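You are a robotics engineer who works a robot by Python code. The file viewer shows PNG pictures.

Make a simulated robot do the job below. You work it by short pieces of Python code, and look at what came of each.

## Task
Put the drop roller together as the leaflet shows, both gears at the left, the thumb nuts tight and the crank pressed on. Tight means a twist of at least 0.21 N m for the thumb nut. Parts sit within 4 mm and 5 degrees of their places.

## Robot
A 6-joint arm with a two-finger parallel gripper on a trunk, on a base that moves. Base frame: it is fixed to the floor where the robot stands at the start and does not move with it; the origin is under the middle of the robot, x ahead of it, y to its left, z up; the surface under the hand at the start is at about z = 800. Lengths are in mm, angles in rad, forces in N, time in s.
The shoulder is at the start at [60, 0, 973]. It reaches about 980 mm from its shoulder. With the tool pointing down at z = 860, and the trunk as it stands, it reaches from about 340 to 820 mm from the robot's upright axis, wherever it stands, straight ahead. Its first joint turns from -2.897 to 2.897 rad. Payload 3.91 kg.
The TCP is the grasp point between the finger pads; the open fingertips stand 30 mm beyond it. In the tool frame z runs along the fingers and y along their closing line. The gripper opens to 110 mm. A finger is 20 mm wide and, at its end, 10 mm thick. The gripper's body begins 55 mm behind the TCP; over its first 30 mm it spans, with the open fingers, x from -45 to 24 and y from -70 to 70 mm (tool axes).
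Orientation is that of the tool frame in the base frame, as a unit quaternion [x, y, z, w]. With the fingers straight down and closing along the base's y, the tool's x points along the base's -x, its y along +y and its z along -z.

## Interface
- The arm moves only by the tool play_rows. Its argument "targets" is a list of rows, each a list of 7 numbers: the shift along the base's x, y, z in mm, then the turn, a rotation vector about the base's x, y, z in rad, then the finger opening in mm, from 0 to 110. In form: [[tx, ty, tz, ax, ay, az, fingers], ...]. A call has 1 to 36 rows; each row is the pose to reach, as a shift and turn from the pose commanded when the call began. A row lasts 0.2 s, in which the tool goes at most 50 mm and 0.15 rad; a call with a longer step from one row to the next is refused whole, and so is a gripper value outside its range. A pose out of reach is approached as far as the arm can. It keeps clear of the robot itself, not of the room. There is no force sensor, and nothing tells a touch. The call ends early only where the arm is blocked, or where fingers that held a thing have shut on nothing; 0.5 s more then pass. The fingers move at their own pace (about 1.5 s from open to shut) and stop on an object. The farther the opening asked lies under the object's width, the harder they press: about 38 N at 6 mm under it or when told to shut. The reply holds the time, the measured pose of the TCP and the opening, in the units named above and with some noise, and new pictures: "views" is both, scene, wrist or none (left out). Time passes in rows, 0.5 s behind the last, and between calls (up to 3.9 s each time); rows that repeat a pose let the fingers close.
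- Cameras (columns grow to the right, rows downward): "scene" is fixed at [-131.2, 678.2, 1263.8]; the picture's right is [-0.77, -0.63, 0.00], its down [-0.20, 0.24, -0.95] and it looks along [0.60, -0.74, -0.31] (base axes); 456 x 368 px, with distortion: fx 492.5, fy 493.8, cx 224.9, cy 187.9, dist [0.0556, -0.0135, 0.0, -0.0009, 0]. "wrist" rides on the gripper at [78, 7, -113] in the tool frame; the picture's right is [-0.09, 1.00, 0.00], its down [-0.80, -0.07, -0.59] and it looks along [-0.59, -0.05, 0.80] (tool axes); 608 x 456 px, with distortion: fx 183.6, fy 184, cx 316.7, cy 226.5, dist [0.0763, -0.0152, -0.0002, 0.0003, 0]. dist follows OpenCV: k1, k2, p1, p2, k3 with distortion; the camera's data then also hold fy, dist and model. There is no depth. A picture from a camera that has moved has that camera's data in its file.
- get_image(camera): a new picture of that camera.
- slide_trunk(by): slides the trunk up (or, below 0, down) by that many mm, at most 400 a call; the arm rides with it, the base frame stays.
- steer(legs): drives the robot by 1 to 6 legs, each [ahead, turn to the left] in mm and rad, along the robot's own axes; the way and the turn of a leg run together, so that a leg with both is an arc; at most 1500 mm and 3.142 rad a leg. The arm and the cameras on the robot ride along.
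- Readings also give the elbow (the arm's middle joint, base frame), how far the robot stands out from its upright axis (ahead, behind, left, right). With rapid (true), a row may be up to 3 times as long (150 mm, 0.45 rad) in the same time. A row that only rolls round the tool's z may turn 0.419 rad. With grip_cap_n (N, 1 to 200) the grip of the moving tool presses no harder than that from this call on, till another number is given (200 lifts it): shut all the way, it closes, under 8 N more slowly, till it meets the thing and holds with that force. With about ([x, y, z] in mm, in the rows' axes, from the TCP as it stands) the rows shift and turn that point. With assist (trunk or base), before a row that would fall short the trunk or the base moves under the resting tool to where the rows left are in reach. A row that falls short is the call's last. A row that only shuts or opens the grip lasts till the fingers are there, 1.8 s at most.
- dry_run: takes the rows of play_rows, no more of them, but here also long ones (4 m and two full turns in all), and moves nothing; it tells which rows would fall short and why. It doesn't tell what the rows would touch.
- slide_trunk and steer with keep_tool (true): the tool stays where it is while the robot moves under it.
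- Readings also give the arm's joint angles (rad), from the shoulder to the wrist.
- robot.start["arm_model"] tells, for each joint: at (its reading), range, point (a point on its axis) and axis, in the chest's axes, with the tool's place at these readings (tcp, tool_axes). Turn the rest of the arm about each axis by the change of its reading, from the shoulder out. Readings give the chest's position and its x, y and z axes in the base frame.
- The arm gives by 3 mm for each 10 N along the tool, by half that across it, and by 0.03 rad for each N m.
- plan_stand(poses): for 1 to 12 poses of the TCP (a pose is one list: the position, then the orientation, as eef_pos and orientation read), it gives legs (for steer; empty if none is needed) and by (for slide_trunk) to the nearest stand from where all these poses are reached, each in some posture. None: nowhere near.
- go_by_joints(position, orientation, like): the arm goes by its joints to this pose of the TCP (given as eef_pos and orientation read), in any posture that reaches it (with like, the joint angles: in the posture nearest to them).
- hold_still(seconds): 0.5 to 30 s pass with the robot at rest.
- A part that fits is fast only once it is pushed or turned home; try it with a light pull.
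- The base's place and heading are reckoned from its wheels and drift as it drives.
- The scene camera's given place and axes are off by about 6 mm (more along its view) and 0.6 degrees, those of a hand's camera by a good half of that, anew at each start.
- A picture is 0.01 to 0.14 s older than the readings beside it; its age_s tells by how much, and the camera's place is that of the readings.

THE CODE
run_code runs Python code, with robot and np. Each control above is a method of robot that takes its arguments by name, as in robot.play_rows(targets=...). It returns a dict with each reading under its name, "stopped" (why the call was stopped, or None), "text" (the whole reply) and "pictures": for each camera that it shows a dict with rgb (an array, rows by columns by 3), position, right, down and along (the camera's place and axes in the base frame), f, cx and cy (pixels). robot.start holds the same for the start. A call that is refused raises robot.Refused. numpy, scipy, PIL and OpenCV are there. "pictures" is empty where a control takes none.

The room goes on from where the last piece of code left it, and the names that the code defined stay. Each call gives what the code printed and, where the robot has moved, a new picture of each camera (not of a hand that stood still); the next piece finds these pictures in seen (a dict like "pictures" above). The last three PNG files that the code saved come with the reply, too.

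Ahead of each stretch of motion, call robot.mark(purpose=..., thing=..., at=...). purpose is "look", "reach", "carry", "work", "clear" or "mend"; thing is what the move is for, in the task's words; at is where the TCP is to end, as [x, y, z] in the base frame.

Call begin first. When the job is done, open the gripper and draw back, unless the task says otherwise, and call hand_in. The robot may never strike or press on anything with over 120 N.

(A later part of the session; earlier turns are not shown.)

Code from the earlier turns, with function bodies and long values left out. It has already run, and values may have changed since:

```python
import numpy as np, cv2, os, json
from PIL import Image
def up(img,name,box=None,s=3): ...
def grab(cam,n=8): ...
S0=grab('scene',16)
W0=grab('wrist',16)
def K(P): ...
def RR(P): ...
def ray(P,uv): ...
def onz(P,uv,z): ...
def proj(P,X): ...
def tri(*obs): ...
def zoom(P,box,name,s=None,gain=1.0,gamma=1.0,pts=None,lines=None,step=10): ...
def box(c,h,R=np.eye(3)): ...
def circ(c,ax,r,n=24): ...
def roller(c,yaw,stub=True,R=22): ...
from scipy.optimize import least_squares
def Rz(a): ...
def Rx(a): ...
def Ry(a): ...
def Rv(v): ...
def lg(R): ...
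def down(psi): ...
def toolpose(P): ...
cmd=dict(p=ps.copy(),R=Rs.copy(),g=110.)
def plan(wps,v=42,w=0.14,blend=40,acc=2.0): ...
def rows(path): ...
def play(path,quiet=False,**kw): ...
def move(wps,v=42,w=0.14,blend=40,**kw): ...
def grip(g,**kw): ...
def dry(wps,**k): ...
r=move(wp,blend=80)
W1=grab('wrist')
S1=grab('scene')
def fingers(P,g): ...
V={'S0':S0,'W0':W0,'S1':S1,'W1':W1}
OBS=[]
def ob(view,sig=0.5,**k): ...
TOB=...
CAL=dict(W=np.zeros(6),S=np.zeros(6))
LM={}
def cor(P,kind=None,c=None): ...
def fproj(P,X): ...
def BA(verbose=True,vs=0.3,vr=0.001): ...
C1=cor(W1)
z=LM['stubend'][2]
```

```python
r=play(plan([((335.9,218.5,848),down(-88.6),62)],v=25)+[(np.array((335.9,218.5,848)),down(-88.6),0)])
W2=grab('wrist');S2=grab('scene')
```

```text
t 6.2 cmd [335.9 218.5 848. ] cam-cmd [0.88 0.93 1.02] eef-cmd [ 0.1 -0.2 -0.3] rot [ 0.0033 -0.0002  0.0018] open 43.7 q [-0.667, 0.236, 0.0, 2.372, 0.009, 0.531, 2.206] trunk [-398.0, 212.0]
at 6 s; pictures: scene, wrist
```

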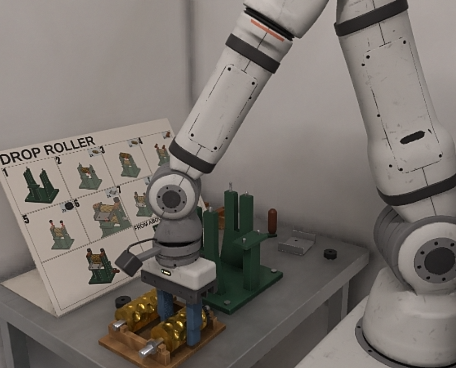

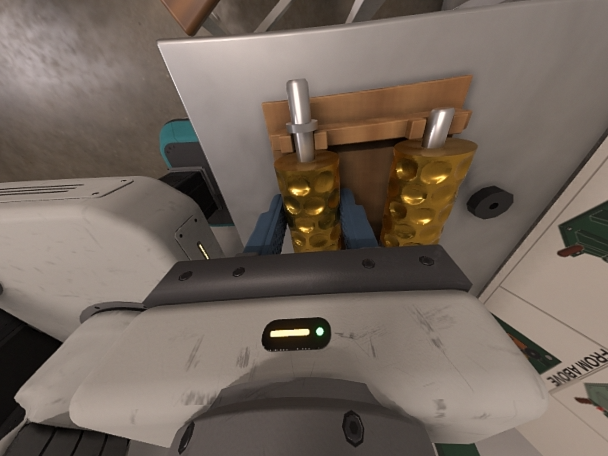

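```python
zoom(W2,(250,65,380,215),'a.png',7,gamma=.7)
zoom(W2,(380,65,525,230),'b.png',6,gamma=.7)
wp=[((336,218.5,960),down(-88.6),None),((365,150,1035),down(0),None),((412.5,19,1035),down(90),None)]
dry(wp+[((412.5,19,905),None,None)])
```

```text
a.png box (250, 65) s 7
b.png box (380, 65) s 6
31 every row is in reach
at 6 s; pictures: scene, wrist, a.png, b.png
```

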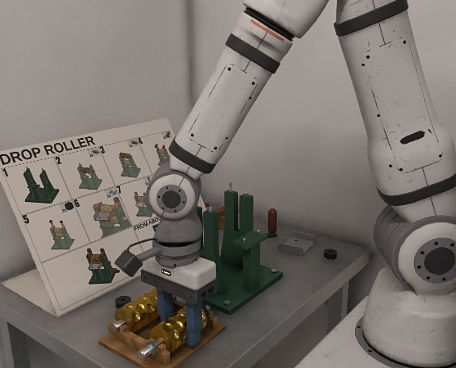

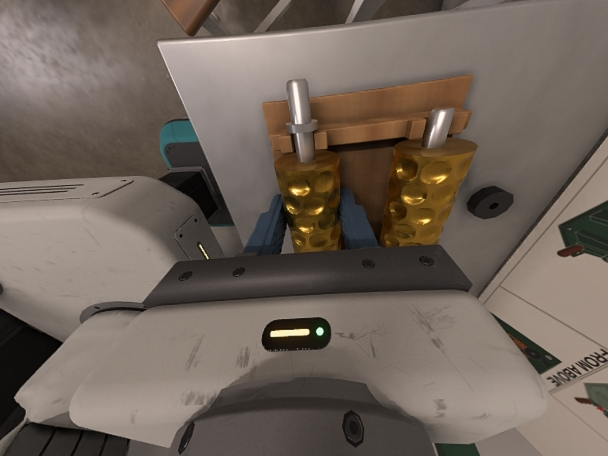

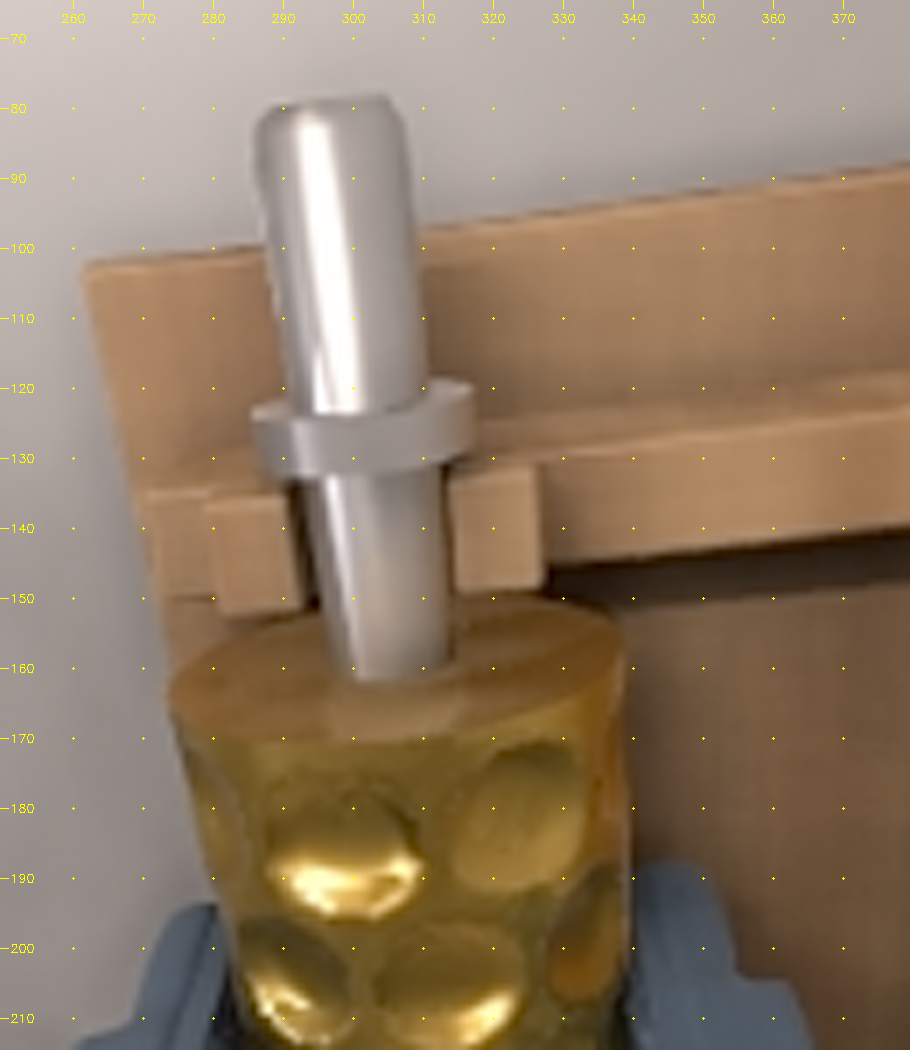

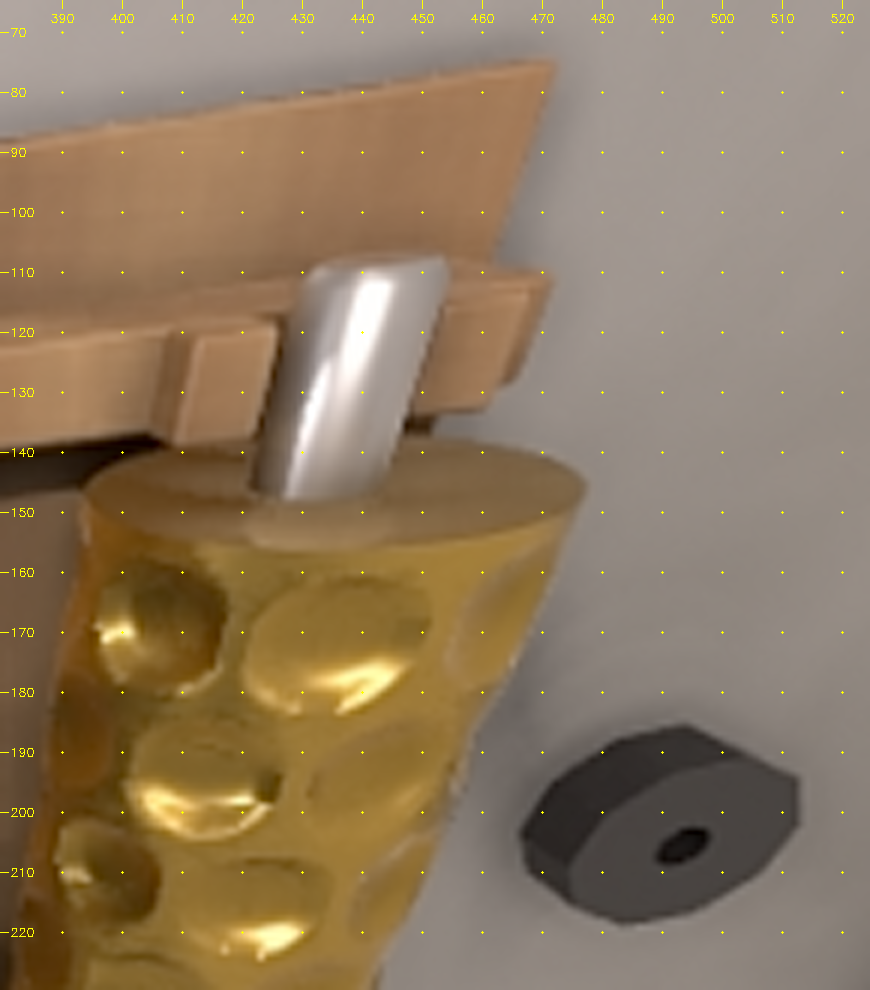

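```python
V['W2']=W2
ob('W2',cradleFL=(261.3,102),cradleBL=(472.7,74.3),nut1=(493.4,205.7),stubend=(296.8,79))
robot.mark(purpose='carry',thing='lower roller',at=[413,20,908])
wp=[((336,218.5,900),down(-88.6),None),((345,205,1000),down(-55),None),((375,130,1045),down(5),None),((413,20,1045),down(80),None),((413,20,1012),down(90),None)]
r=move(wp,blend=60)
W3=grab('wrist');S3=grab('scene');V['W3']=W3;V['S3']=S3
zoom(W3,(230,60,450,260),'a.png',5,gamma=.7)
zoom(S3,(160,110,290,260),'b.png',7,gamma=.7)
```

```text
t 11.9 cmd [ 413.   20. 1012.] cam-cmd [-0.7  -0.5   0.12] eef-cmd [-0.8 -1.7  1.2] rot [-0.0016  0.0048  0.0006] open 43.7 q [-0.056, -0.054, 0.0, 2.164, -0.002, 1.037, -1.515] trunk [-398.0, 212.0]
a.png box (230, 60) s 5
b.png box (160, 110) s 7
at 12 s; pictures: scene, wrist, a.png, b.png
```

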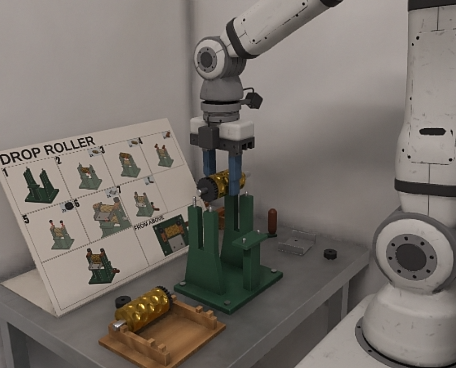

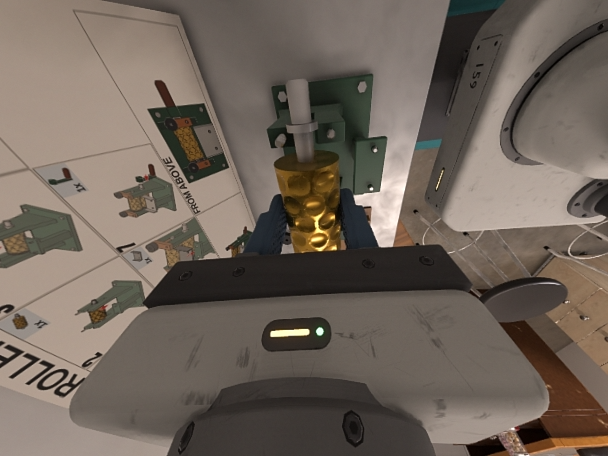

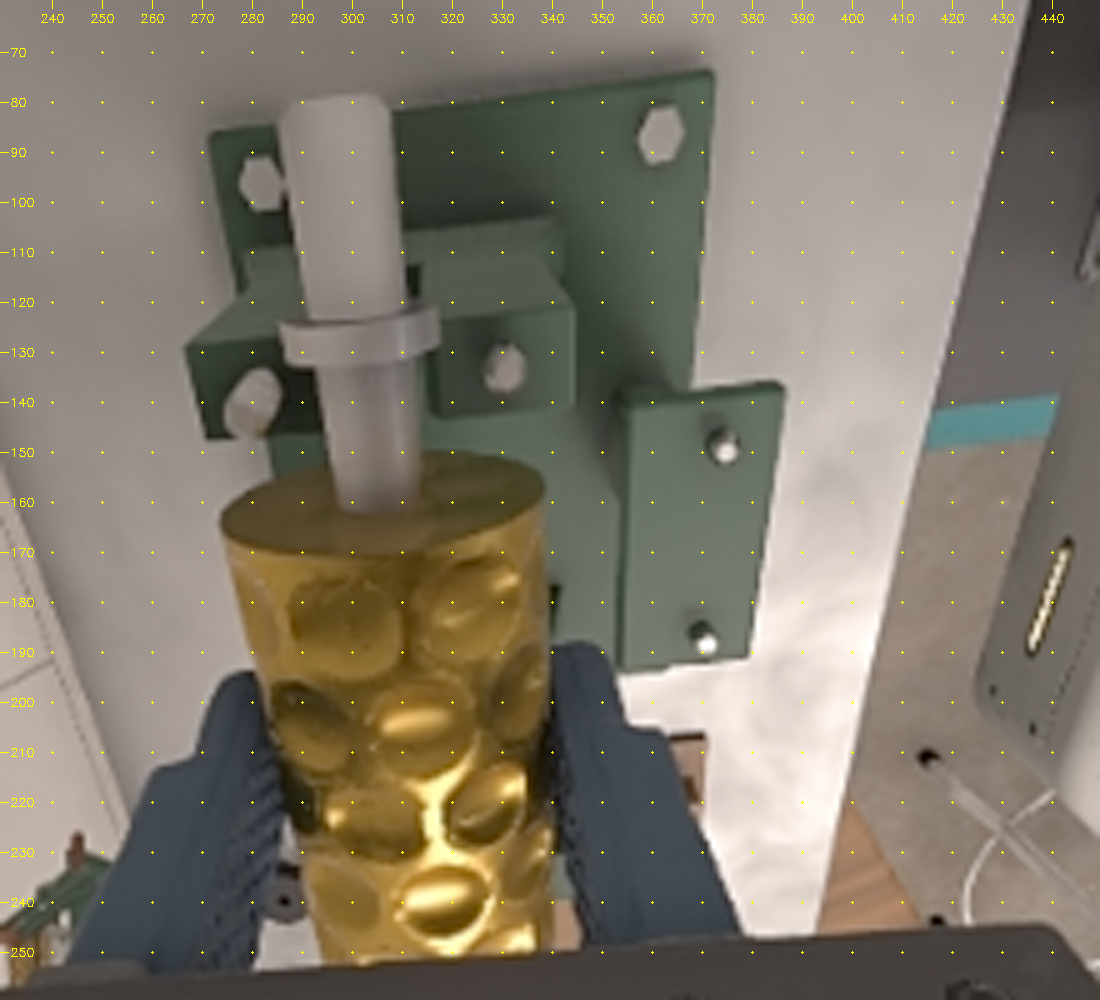

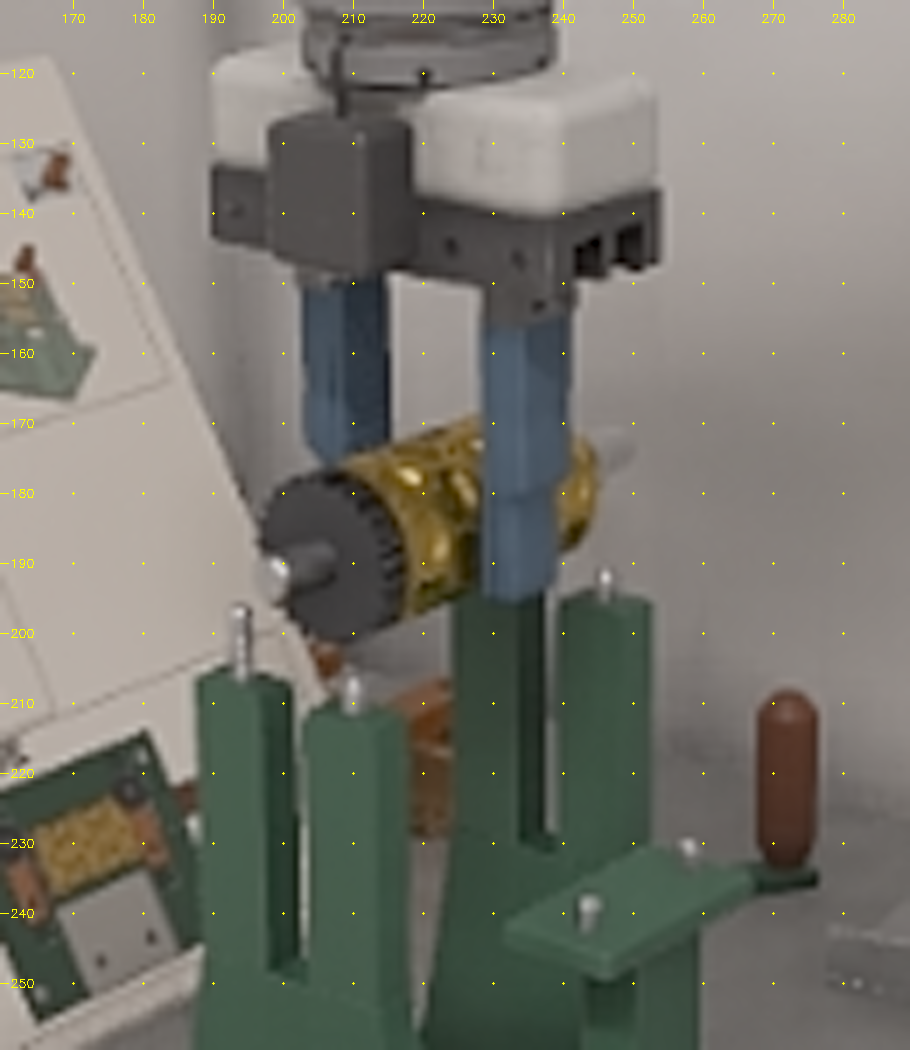

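```python
zoom(W3,(262,68,392,198),'a.png',8,gamma=.55)
ob('W3',boltFR=(361.8,86.3),boltBR=(281.7,96.3),cornFR=(372.3,73.8),cornBR=(271.2,86.3),rfo=(344.3,121),rfi=(344.3,140.8),rbo=(266.6,129),rbi=(271,147.4),rsi=(316.3,143),tpinR=(375,149.6),tpinL=(371,188.2),pinR=(331.2,134),studR=(279,142.2),nut1=(286.3,239.6))
ob('W0',boltBR=(350.8,147.8),cornBR=(345.5,153.3),rbo=(373.5,167.5),rsi=(386.3,140.2))
BA()
C3=cor(W3);C2=cor(W2);C1=cor(W1)
p2,R2=toolpose(W2);p3,R3=toolpose(W3)
for k,a,b in [('faceL',(290,140.3),(273.6,164)),('faceR',(335.7,134.8),(338.5,156.5)),('collarOutL',(300.3,111.3),(285.3,123.7)),('collarOutR',(321.3,108.7),(317.3,120)),('f2L',(374.5,130.5),(393.3,147.3)),('f2R',(427.8,126.3),(477.3,146)),('s2end',(405.5,101.3),(443.3,108))]:
    X,e=tri((C1,a),(C2,b));print(k,X,e,'in tool',(R2.T@(X-p2)).round(1),'now',(p3+R3@R2.T@(X-p2)).round(1))
X=LM['stubend'];print((R2.T@(X-p2)).round(1),'now',(p3+R3@R2.T@(X-p2)).round(1))
# rectify leaflet
o=np.array([552.5,292.7,804.4]);ex=np.array([0,-1.,0]);ey=np.array([0.5,0,0.866])
def plane_view(C,o,ex,ey,ur,vr,s):
    U,Vv=np.meshgrid(np.arange(ur[0],ur[1],1/s),np.arange(vr[1],vr[0],-1/s))
    X=np.array(o)+U.reshape(-1,1)*ex+Vv.reshape(-1,1)*ey;q=fproj(C,X).astype(np.float32)
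    return cv2.remap(C['rgbf'],q[:,0].reshape(U.shape),q[:,1].reshape(U.shape),cv2.INTER_CUBIC)
Image.fromarray((255*np.clip(plane_view(C3,o,ex,ey,(0,430),(0,300),3.2)/255,0,1)**.7).astype(np.uint8)).save('b.png')
```

```text
a.png box (262, 68) s 8
W [ 3.2911e+00 -7.4150e-01  6.9440e-01  6.0000e-03  3.0000e-04 -2.5000e-03] +- [0.4017 0.4065 0.7151 0.0019 0.0021 0.0017] 
S [-4.6779e+00 -3.6217e+00 -2.3749e+00  3.5000e-03 -5.5000e-03 -1.5400e-02] fg [-0.47  0.64 -0.  ] cost 20.3 85
boltBR [449.3 -49.5 813.1] [('W3', [0.0, 0.0]), ('W0', [-0.0, 0.0])]
boltFL [343.1  96.3 814.5] [('S0', [0.2, -0.2]), ('W1', [0.0, -0.3])]
boltFR [342.9 -49.8 814.3] [('S0', [0.1, -0.1]), ('W0', [-0.0, -0.2]), ('W3', [-0.3, 0.0])]
cornBL [463.7 105.9 807.1] [('S0', [-0.1, 0.1]), ('W1', [-0.0, 0.1])]
cornBR [461.8 -60.7 807.2] [('W3', [0.1, 0.0]), ('W0', [-0.1, 0.1])]
cornFL [328.8 107.1 807.9] [('S0', [-0.1, -0.2]), ('W0', [-0.1, -0.1]), ('W1', [-0.0, -0.1])]
cornFR [328.9 -60.5 808.4] [('S0', [-0.1, -0.0]), ('W0', [-0.3, -0.1]), ('W3', [0.0, 0.1])]
cradleBL [442.7 293.7 805.3] [('S0', [0.0, -0.1]), ('W1', [0.2, 0.1]), ('W2', [-0.1, -0.1])]
cradleFL [306.8 290.4 805. ] [('W0', [0.0, 0.3]), ('W1', [-0.4, 0.3]), ('W2', [0.1, -0.2])]
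cradleFR [310.5 140.5 804.5] [('S0', [0.2, -0.0]), ('W0', [0.1, -0.2]), ('W1', [0.5, -0.1])]
leafBL [552.1 292.2 804.5] [('S0', [0.1, 0.4]), ('W0', [0.0, -0.4]), ('W1', [0.2, 0.2])]
lfi [383.   68.4 963.3] [('S0', [0.4, 0.2]), ('W0', [0.1, 0.2])]
lfo [382.9  81.4 964. ] [('S0', [-0.1, -0.1]), ('W0', [-0.1, -0.1])]
nut1 [492.6 201.8 815. ] [('S0', [0.0, -0.1]), ('W0', [0.1, 0.5]), ('W1', [-0.2, 0.1]), ('W2', [-0.1, -0.1]), ('W3', [-0.2, 0.3])]
nut2 [ 295.1 -191.6  814.4] [('S0', [-0.1, 0.0]), ('W0', [-0.1, -0.1])]
pinL [393.9  75.6 970.5] [('S0', [0.3, 0.1]), ('W0', [0.1, 0.2])]
pinR [393.7 -28.8 970.6] [('S0', [0.1, -0.1]), ('W0', [-0.0, -0.2]), ('W3', [-0.1, 0.0])]
rbo [443.1 -34.8 961.1] [('W3', [-0.1, -0.1]), ('W0', [0.2, -0.2])]
rfi [382.9 -22.  964.6] [('S0', [-0.4, 0.1]), ('W0', [0.2, 0.3]), ('W3', [0.2, -0.2])]
rfo [382.9 -35.2 964. ] [('S0', [0.0, 0.2]), ('W0', [0.2, 0.5]), ('W3', [0.3, -0.1])]
rsi [405.3 -21.7 961.8] [('W3', [0.1, 0.2]), ('W0', [-0.4, 0.1])]
stubend [335.  300.1 833. ] [('S0', [-1.3, 0.1]), ('W1', [-0.4, 0.5]), ('W2', [0.1, -0.1])]
studL [431.9  75.5 981.7] [('S0', [0.1, 0.1]), ('W0', [0.0, 0.1])]
studR [431.5 -29.2 982.1] [('S0', [0.4, 0.1]), ('W0', [0.3, -0.4]), ('W3', [-0.3, -0.0])]
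tpinL [344.6  45.6 914.4] [('S0', [-0.1, -0.1]), ('W0', [0.1, -0.2]), ('W3', [-0.2, -0.2])]
tpinR [344.6   1.3 915. ] [('S0', [0.3, 0.0]), ('W0', [0.1, 0.0]), ('W3', [-0.1, 0.0])]
trayholeR [ 393.9 -218.7  802.9] [('S0', [-0.1, -0.0]), ('W0', [-0.0, -0.0])]
[-0.5 -0.6 -0.   0.1 -0.1 -0.2 -0.1 -0.5  0.5  0.   0.6  0.6 -0.1  0.4
  0.4 -0.3  0.1  0.2 -0.5 -0.5  0.1 -0.5  0.2 -0.4]
{'W0': [0.1612, 0.0419, -0.0886, -0.0002, -0.0004, -0.0004], 'W1': [-0.1152, 0.4507, 0.2134, 0.0008, 0.0, -0.0], 'W2': [-0.0169, -0.2927, -0.0551, -0.0005, 0.0001, 0.0001], 'W3': [-0.1715, -0.0026, -0.0413, 0.0003, 0.0005, 0.0002]}
faceL [317.1 262.2 848.8] [0.1, 0.1] in tool [ 43.3 -18.5   0.4] now [ 430.9  -23.8 1011.7]
faceR [356.4 264.5 850. ] [0.5, 0.5] in tool [44.5 20.8 -0.8] now [ 391.5  -25.1 1013.1]
collarOutL [329.3 283.5 858.3] [0.0, 0.0] in tool [64.3 -5.8 -9.1] now [ 418.2  -44.8 1021.3]
collarOutR [345.  285.  866.2] [0.2, 0.2] in tool [ 65.4   9.9 -17. ] now [ 402.5  -45.9 1029.2]
f2L [395.9 260.3 824.6] [0.4, 0.4] in tool [39.2 60.2 24.6] now [352.  -19.8 987.9]
f2R [433.  263.6 847.7] [1.0, 1.0] in tool [41.6 97.3  1.5] now [ 315.   -22.2 1011.2]
s2end [416.6 281.2 832.3] [0.6, 0.6] in tool [59.6 81.4 16.9] now [330.8 -40.2 995.7]
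[80.6  0.3 16.3] now [411.9 -61.2 995.9]
at 12 s; pictures: a.png, b.png
```

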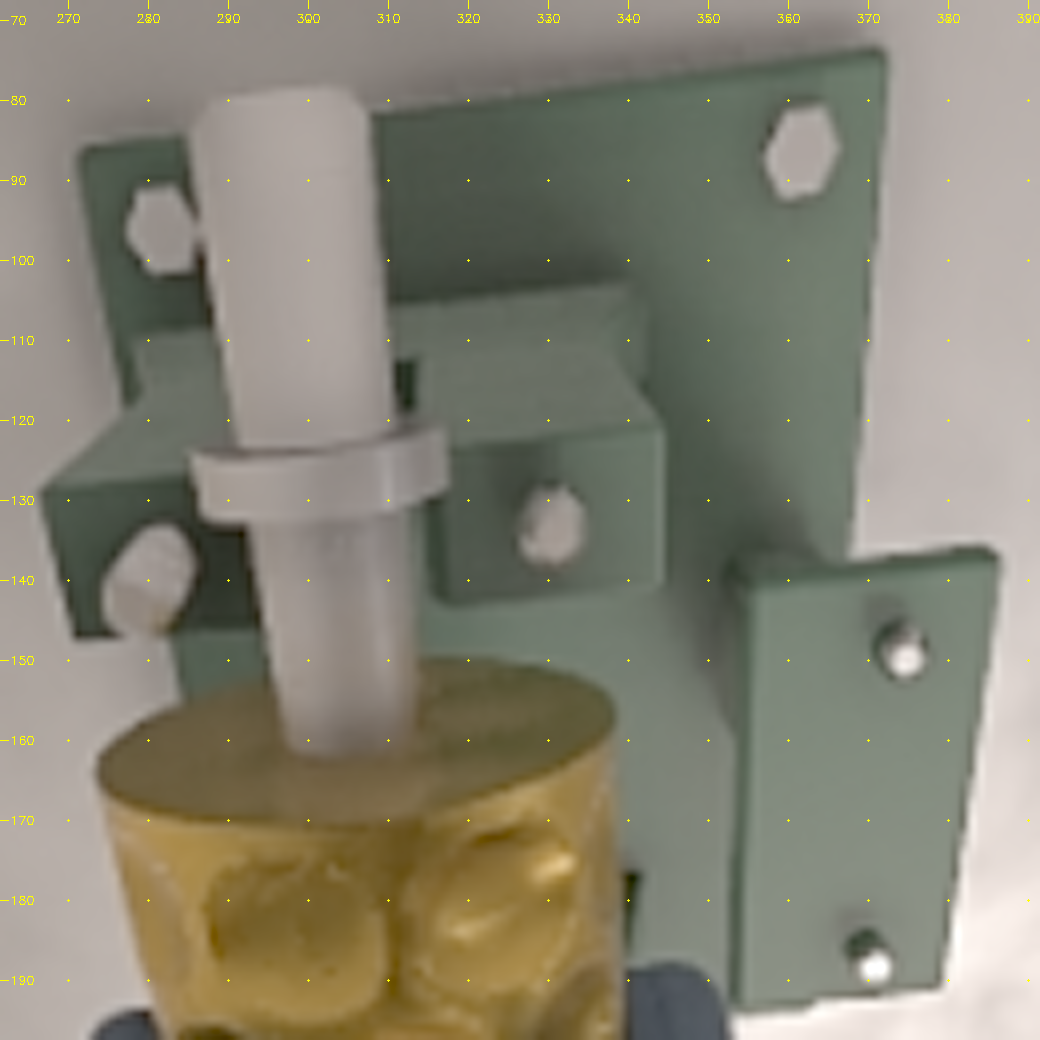

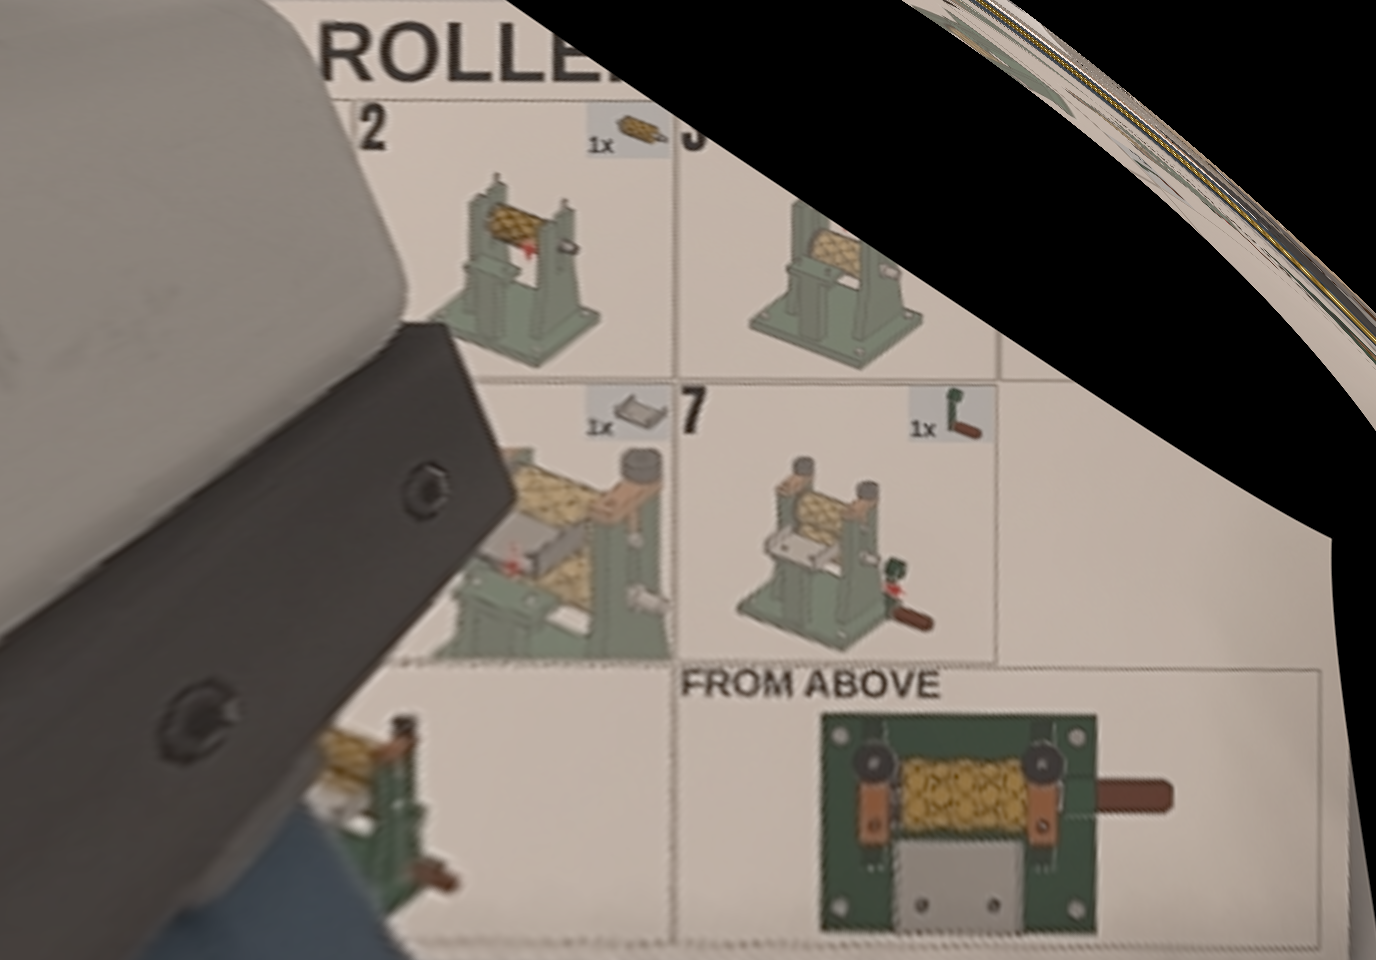

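```python
for k,uv in dict(face=(305.8,160.3),faceL=(273.6,164),faceR=(338.5,156.5),colOL=(285.3,123.7),colOR=(317.3,120),colIL=(286.5,130.8),colIR=(317.5,127),end=(296.8,79),shL=(294.5,142),shR=(313.3,140),stL=(288,100),stR=(309,98)).items():
    X=onz(C2,uv,832.7);t=R2.T@(X-p2);print(k,X.round(1),t.round(1),(p3+R3@t).round(1))
for k,uv in dict(rfo=(344.5,120.8),rfi=(344.4,140.6),rbo=(266.5,128.6),rbi=(270.8,147.4),rsi=(316.6,143.2)).items(): print(k,onz(C3,uv,963).round(1))
FC=np.array([412.8,23.1]);ZT=963
def frame():
    L=[]
    for s in(-1,1):
        for t in(-1,1): L+=box((FC[0]+t*18.5,FC[1]+s*51.8,ZT-38),(11.5,6.5,38))
        L+=[circ((FC[0]+19,FC[1]+s*52,z),(0,0,1),3) for z in(ZT,982)]+[circ((FC[0]-19,FC[1]+s*52,z),(0,0,1),3) for z in(ZT,970.5)]
    return L
def held_roller(P,x0,z0=16.4,y0=0.2,stub=True):
    p,R=toolpose(P);a=R[:,0];c=p+R@np.array([x0,y0,z0])
    return [circ(c+a*s,a,r) for s,r in [(-62,6),(-43.5,22),(-35,22),(43.5,22),(43.5,6),(62,6)]+([(61,9),(64.5,9),(84,6)] if stub else [])]
zoom(C3,(255,68,385,198),'a.png',8,gamma=.55,lines=frame()+held_roller(W3,-3.5))
zoom(cor(S3),(180,155,265,255),'b.png',10,gamma=.6,lines=frame()+held_roller(W3,-3.5))
```

```text
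face [335.4 258.3 832.7] [38.8 -0.4 16.4] [412.6 -19.4 995.7]
faceL [313.1 257.1 832.7] [ 38.3 -22.7  16.4] [434.9 -18.8 995.6]
faceR [357.5 259.3 832.7] [39.2 21.8 16.5] [390.4 -19.8 995.8]
colOL [325.2 280.2 832.7] [61.  -9.9 16.5] [422.2 -41.5 995.7]
colOR [344.7 280.9 832.7] [61.2  9.5 16.5] [402.8 -41.7 995.7]
colIL [325.3 276.5 832.7] [ 57.2 -10.   16.5] [422.2 -37.8 995.7]
colIR [344.6 277.3 832.7] [57.6  9.3 16.5] [403.  -38.1 995.7]
end [334.9 299.8 832.7] [80.3  0.3 16.6] [412.  -60.8 995.7]
shL [329.3 270.  832.7] [50.7 -6.1 16.5] [418.4 -31.2 995.7]
shR [341.4 270.4 832.7] [50.7  6.  16.5] [406.3 -31.3 995.7]
stL [328.8 291.3 832.7] [72.  -6.1 16.6] [418.4 -52.5 995.6]
stR [340.7 291.5 832.7] [71.9  5.8 16.6] [406.5 -52.4 995.7]
rfo [382.6 -35.1 963. ]
rfi [382.5 -21.7 963. ]
rbo [442.2 -35.3 963. ]
rbi [442.3 -22.  963. ]
rsi [404.8 -21.9 963. ]
a.png box (255, 68) s 8
b.png box (180, 155) s 10
at 12 s; pictures: a.png, b.png
```

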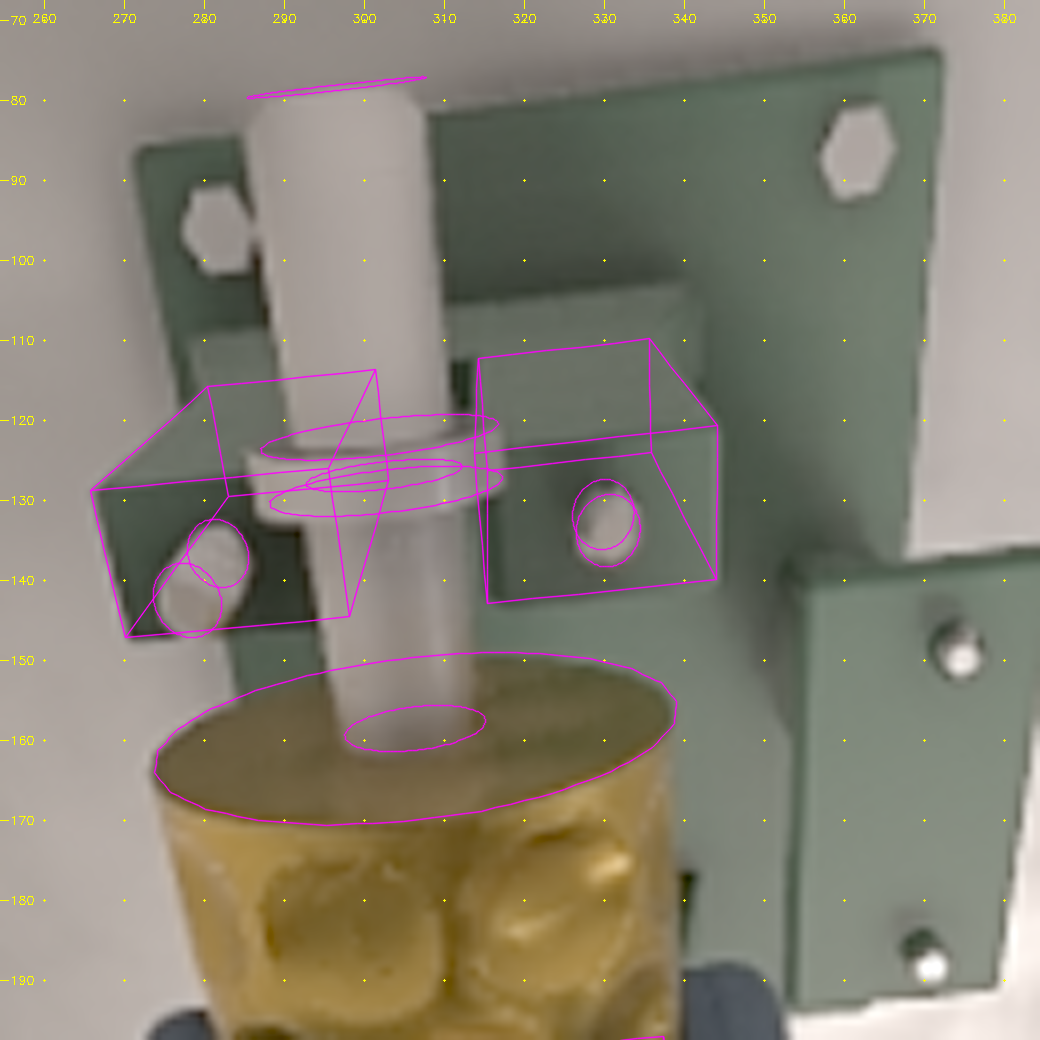

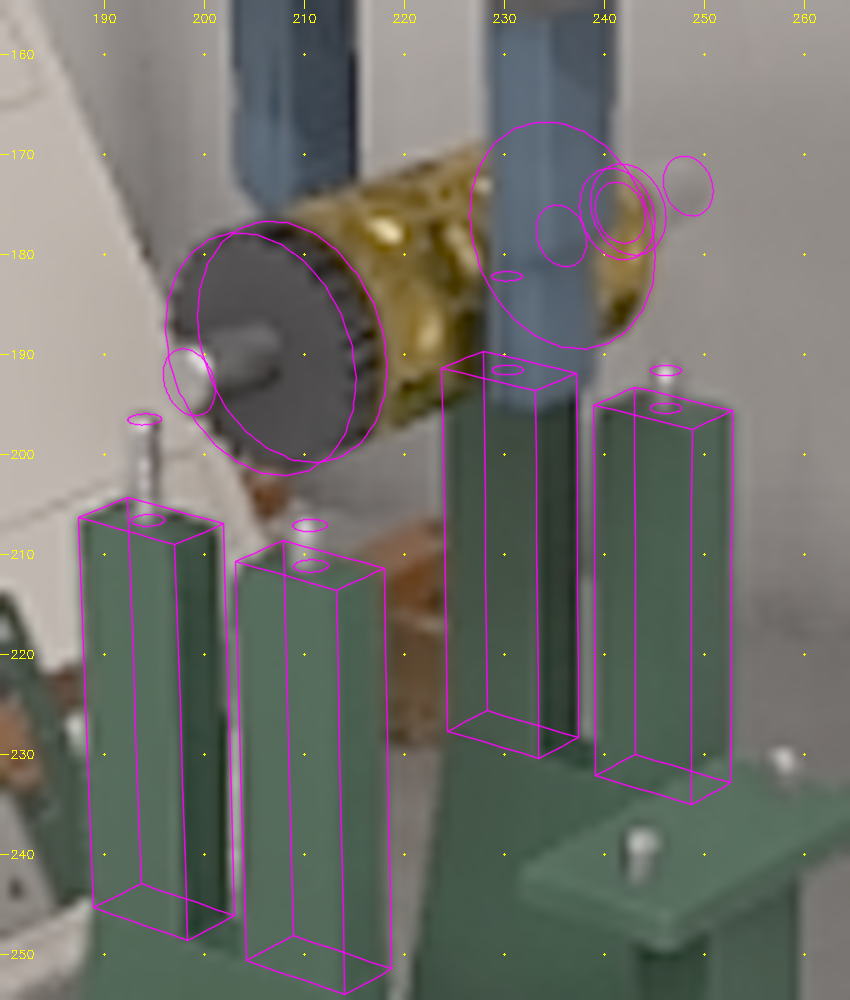

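```python
r=move([((413.1,20.1,910),None,None)],v=12)
W4=grab('wrist');S4=grab('scene');V['W4']=W4
zoom(cor(W4),(200,30,420,230),'a.png',5,gamma=.55,lines=frame()+held_roller(W4,-3.8))
zoom(cor(S4),(175,175,275,285),'b.png',9,gamma=.6)
```

```text
t 14.6 cmd [413.1  20.1 910. ] cam-cmd [ 0.51 -0.26 -1.04] eef-cmd [-0.1  0.6  0.2] rot [-0.001   0.0061 -0.0026] open 43.7 q [-0.058, 0.108, 0.0, 2.307, -0.002, 0.733, -1.51] trunk [-398.0, 212.0]
a.png box (200, 30) s 5
b.png box (175, 175) s 9
at 15 s; pictures: scene, wrist, a.png, b.png
```

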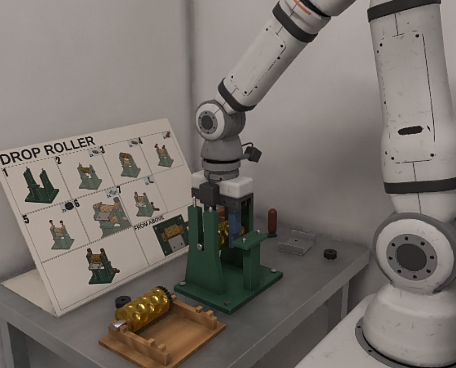

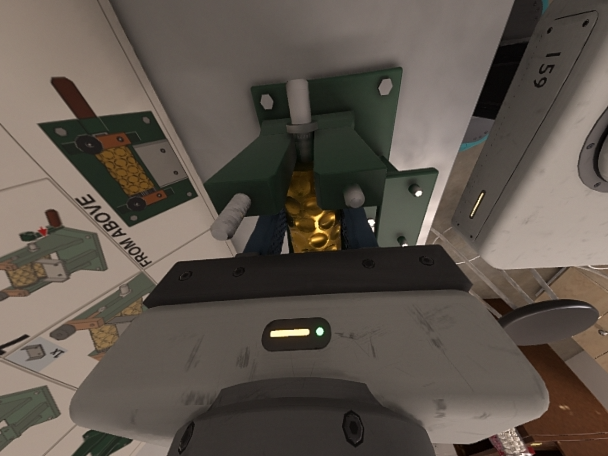

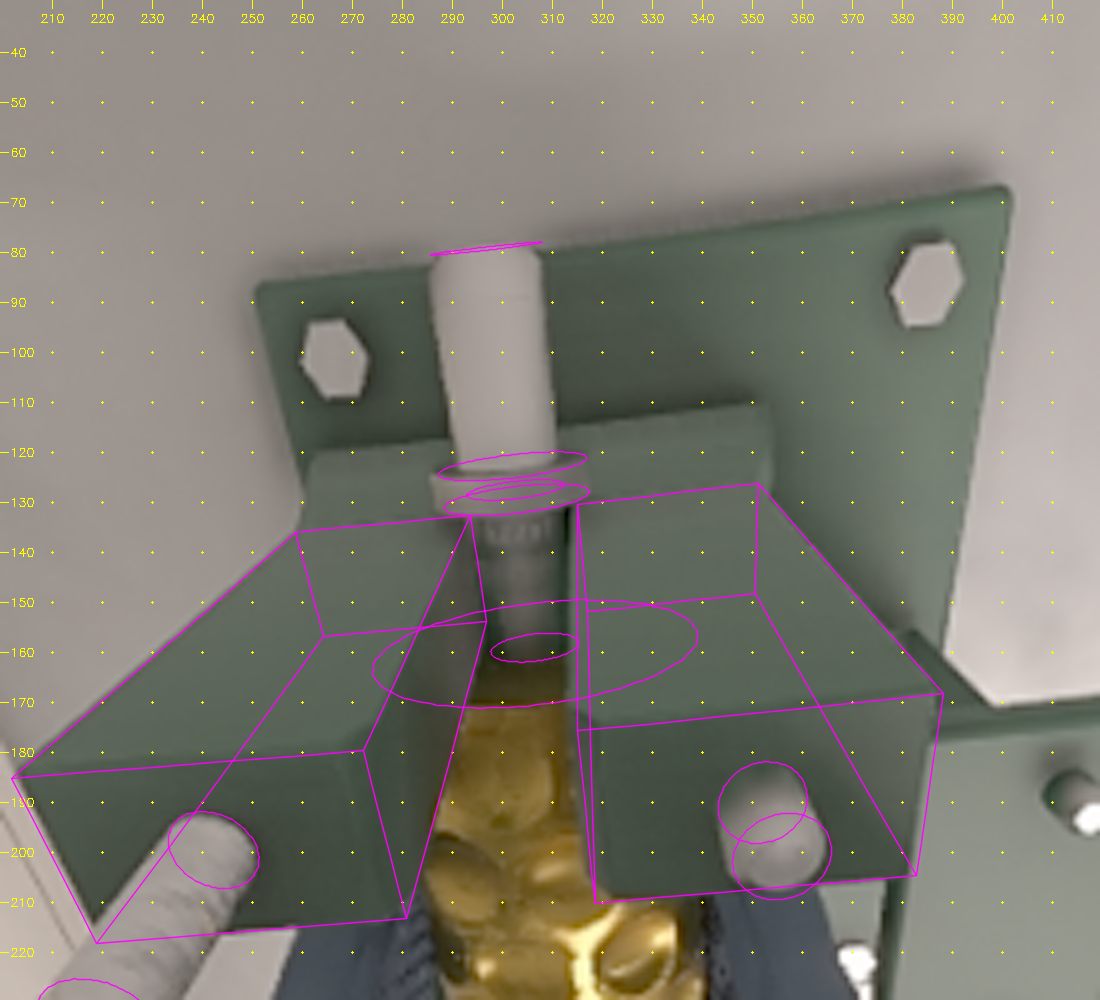

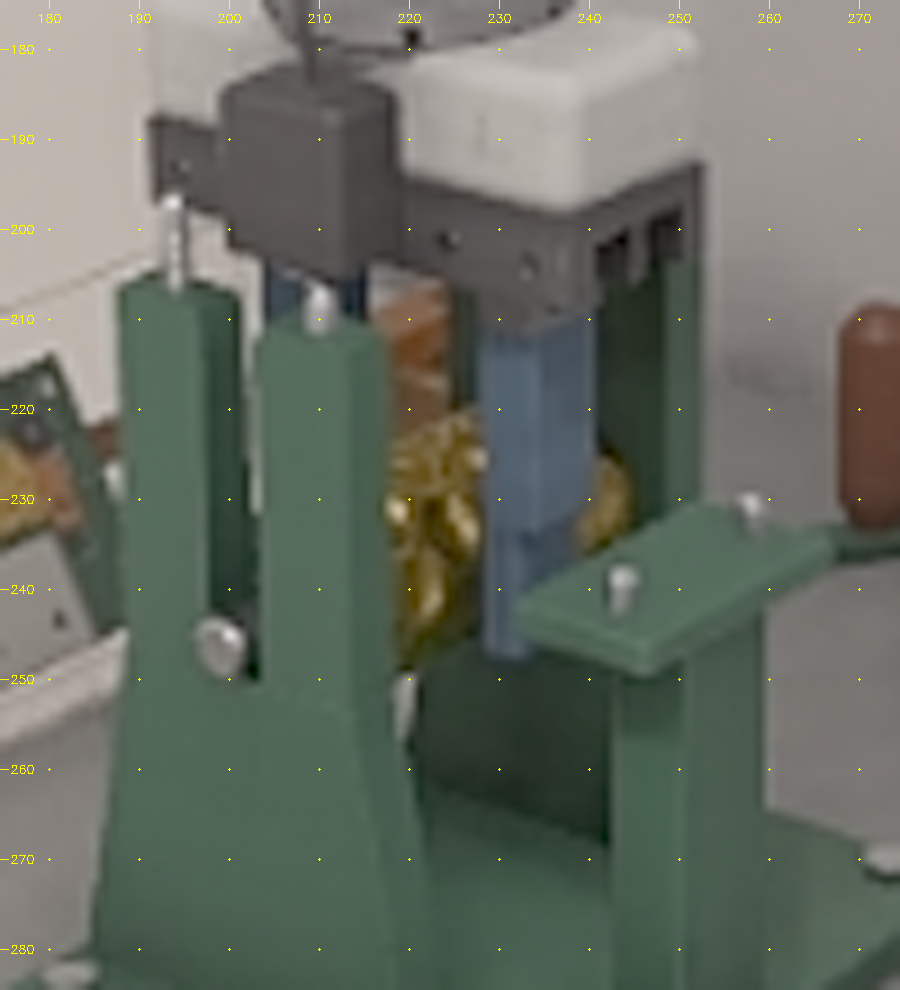

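```python
ob('W4',boltFR=(384.8,86),boltBR=(266.6,101.3),cornFR=(402.3,66.5),cornBR=(250,86.7),rfo=(386.7,168.8),rfi=(382,204.6),rbo=(203,185),rsi=(318.5,210),tpinR=(417.3,193))
BA(False)
C2=cor(W2);C1=cor(W1)
for C,uvs in [(C2,[(433,146.7),(443.3,108)]),(C1,[(401,128.3),(405.5,101.3)])]:
    print([onz(C,u,832.7).round(1) for u in uvs])
print({k:LM[k].round(1) for k in['rfo','rfi','rbo','rsi','studR','studL','pinR','pinL','stubend']})
def seq(*parts):
    """chain plan() pieces and grip rows into one path"""
    save=dict(cmd);path=[]
    for pt in parts:
        if isinstance(pt,(int,float)): q=[(cmd['p'],cmd['R'],float(pt))]
        elif isinstance(pt,dict): q=plan(**pt)
        else: q=plan(pt)
        path+=q;cmd.update(p=q[-1][0],R=q[-1][1],g=q[-1][2])
    cmd.update(save);return path
r=move([((412.7,20.1,908.5),None,None)])
robot.mark(purpose='clear',thing='lower roller',at=[412.7,20,1030])
r=play(seq(58,[((412.7,20,1030),None,None)]))
W5=grab('wrist');S5=grab('scene');V['W5']=W5
zoom(cor(W5),(255,68,385,218),'a.png',7,gamma=.55)
zoom(cor(S5),(175,175,275,285),'b.png',9,gamma=.6)
```

```text
W [ 3.4767e+00 -7.0170e-01  4.7600e-01  5.9000e-03  1.2000e-03 -2.0000e-03] +- [0.3703 0.3853 0.6669 0.0017 0.0019 0.0017] 
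S [-4.9607e+00 -4.2335e+00 -2.3962e+00  4.5000e-03 -5.8000e-03 -1.5500e-02] fg [-0.45  0.7   0.01] cost 24.3 103
[array([417.5, 260.4, 832.7]), array([416.4, 280.8, 832.7])]
[array([417.7, 262.1, 832.7]), array([416.6, 281.9, 832.7])]
{'rfo': array([383. , -35.2, 963.6]), 'rfi': array([382.8, -22.2, 963.4]), 'rbo': array([442.7, -35. , 962.5]), 'rsi': array([405.5, -21.9, 962.6]), 'studR': array([431.6, -29.2, 981.8]), 'studL': array([431.9,  75.6, 981.5]), 'pinR': array([393.7, -28.8, 970.3]), 'pinL': array([393.9,  75.7, 970.3]), 'stubend': array([335. , 300.2, 832.9])}
t 15.1 cmd [412.7  20.1 908.5] cam-cmd [ 0.85 -0.36  0.29] eef-cmd [0.3 0.5 1.4] rot [-0.0019  0.0049 -0.0027] open 43.7 q [-0.058, 0.106, 0.0, 2.309, -0.003, 0.731, -1.508] trunk [-398.0, 212.0]
t 16.9 cmd [ 412.7   20.  1030. ] cam-cmd [ 0.03 -1.99  0.55] eef-cmd [-0.2 -2.4  1. ] rot [ 0.0023  0.0003 -0.0022] open 57.8 q [-0.051, -0.077, 0.0, 2.129, 0.002, 1.086, -1.52] trunk [-398.0, 212.0]
a.png box (255, 68) s 7
b.png box (175, 175) s 9
at 17 s; pictures: scene, wrist, a.png, b.png
```

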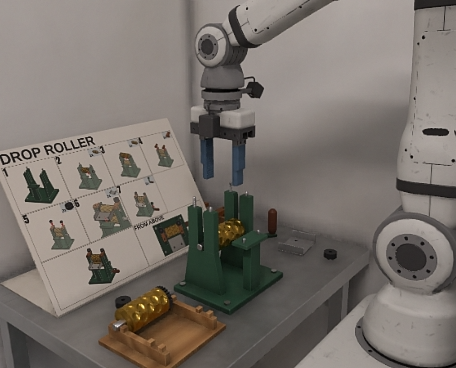

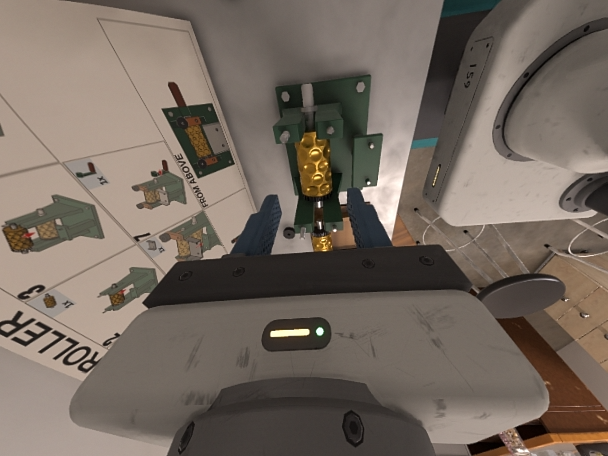

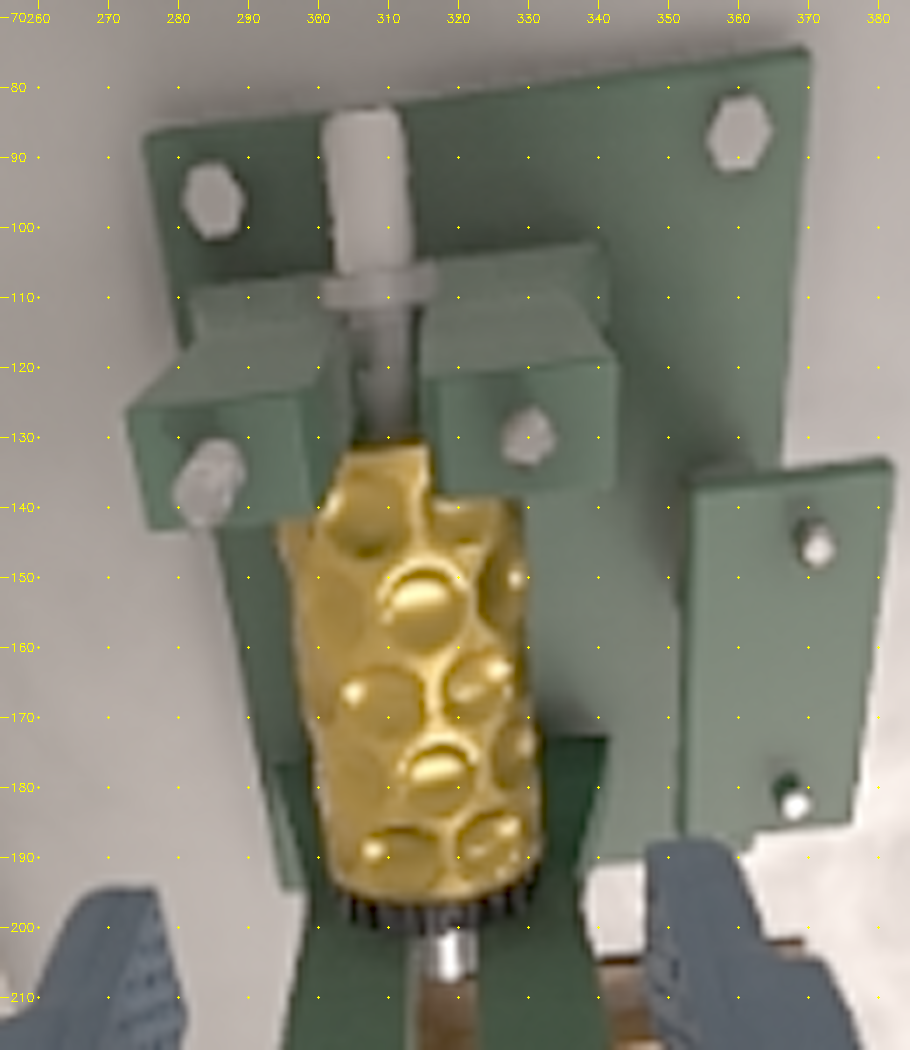

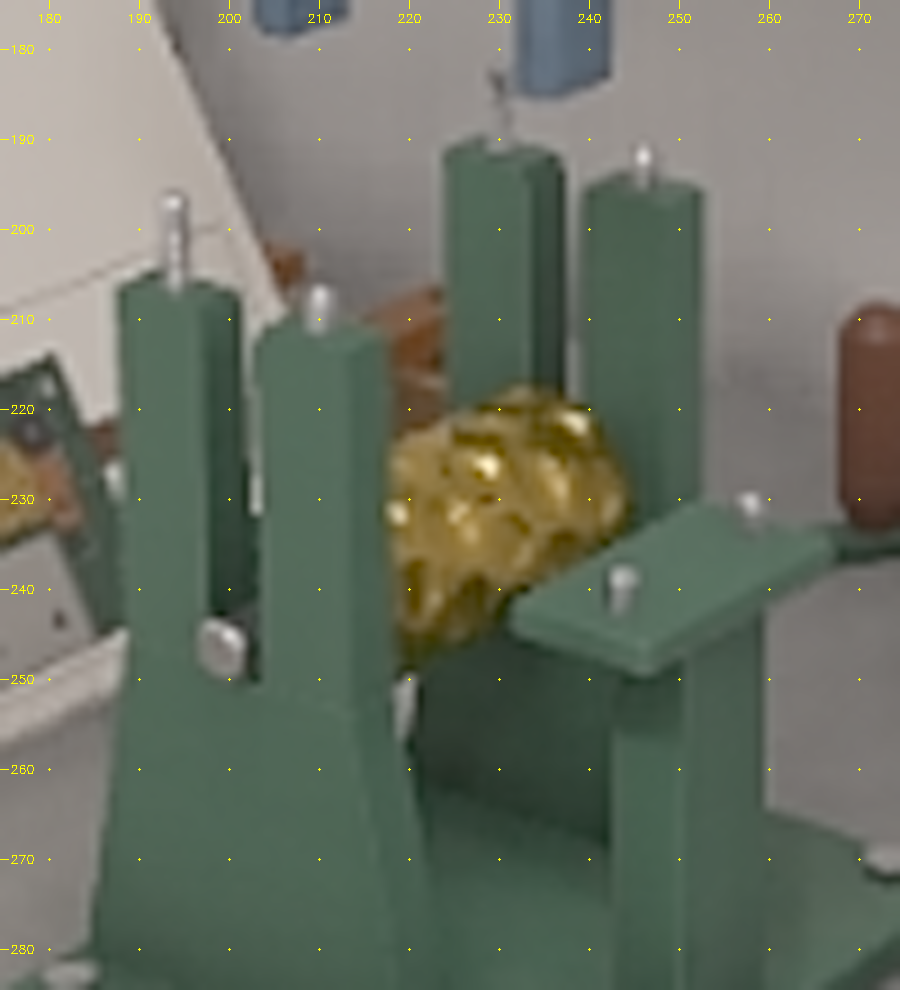

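```python
ob('W5',boltFR=(360.1,86.6),boltBR=(285.1,96.2),cornFR=(370.3,74),cornBR=(275,86.5),rfo=(342.7,118),rfi=(342.5,137.2),rbo=(272.4,126),rbi=(275.8,143.4),rsi=(317,139),tpinR=(371.4,145.7),tpinL=(368.1,182.4),pinR=(330.1,130.6),studR=(283.4,138.7))
robot.mark(purpose='reach',thing='upper roller',at=[418.5,218,848])
r=play(seq(dict(wps=[((418,218,1030),down(91.5),62),((418.2,218,900),None,None)],blend=90),dict(wps=[((418.2,218,848),None,None)],v=25),0))
W6=grab('wrist');S6=grab('scene');V['W6']=W6
zoom(cor(W6),(200,30,480,250),'a.png',4,gamma=.55,lines=held_roller(W6,0,stub=False))
```

```text
t 22.0 cmd [418.2 218.  848. ] cam-cmd [ 0.47 -0.61 -1.  ] eef-cmd [-0.1 -1.  -1.5] rot [-0.0022  0.0004  0.0017] open 43.5 q [-0.548, 0.358, 0.0, 2.175, -0.005, 0.609, -1.047] trunk [-398.0, 212.0]
a.png box (200, 30) s 4
at 22 s; pictures: scene, wrist, a.png
```

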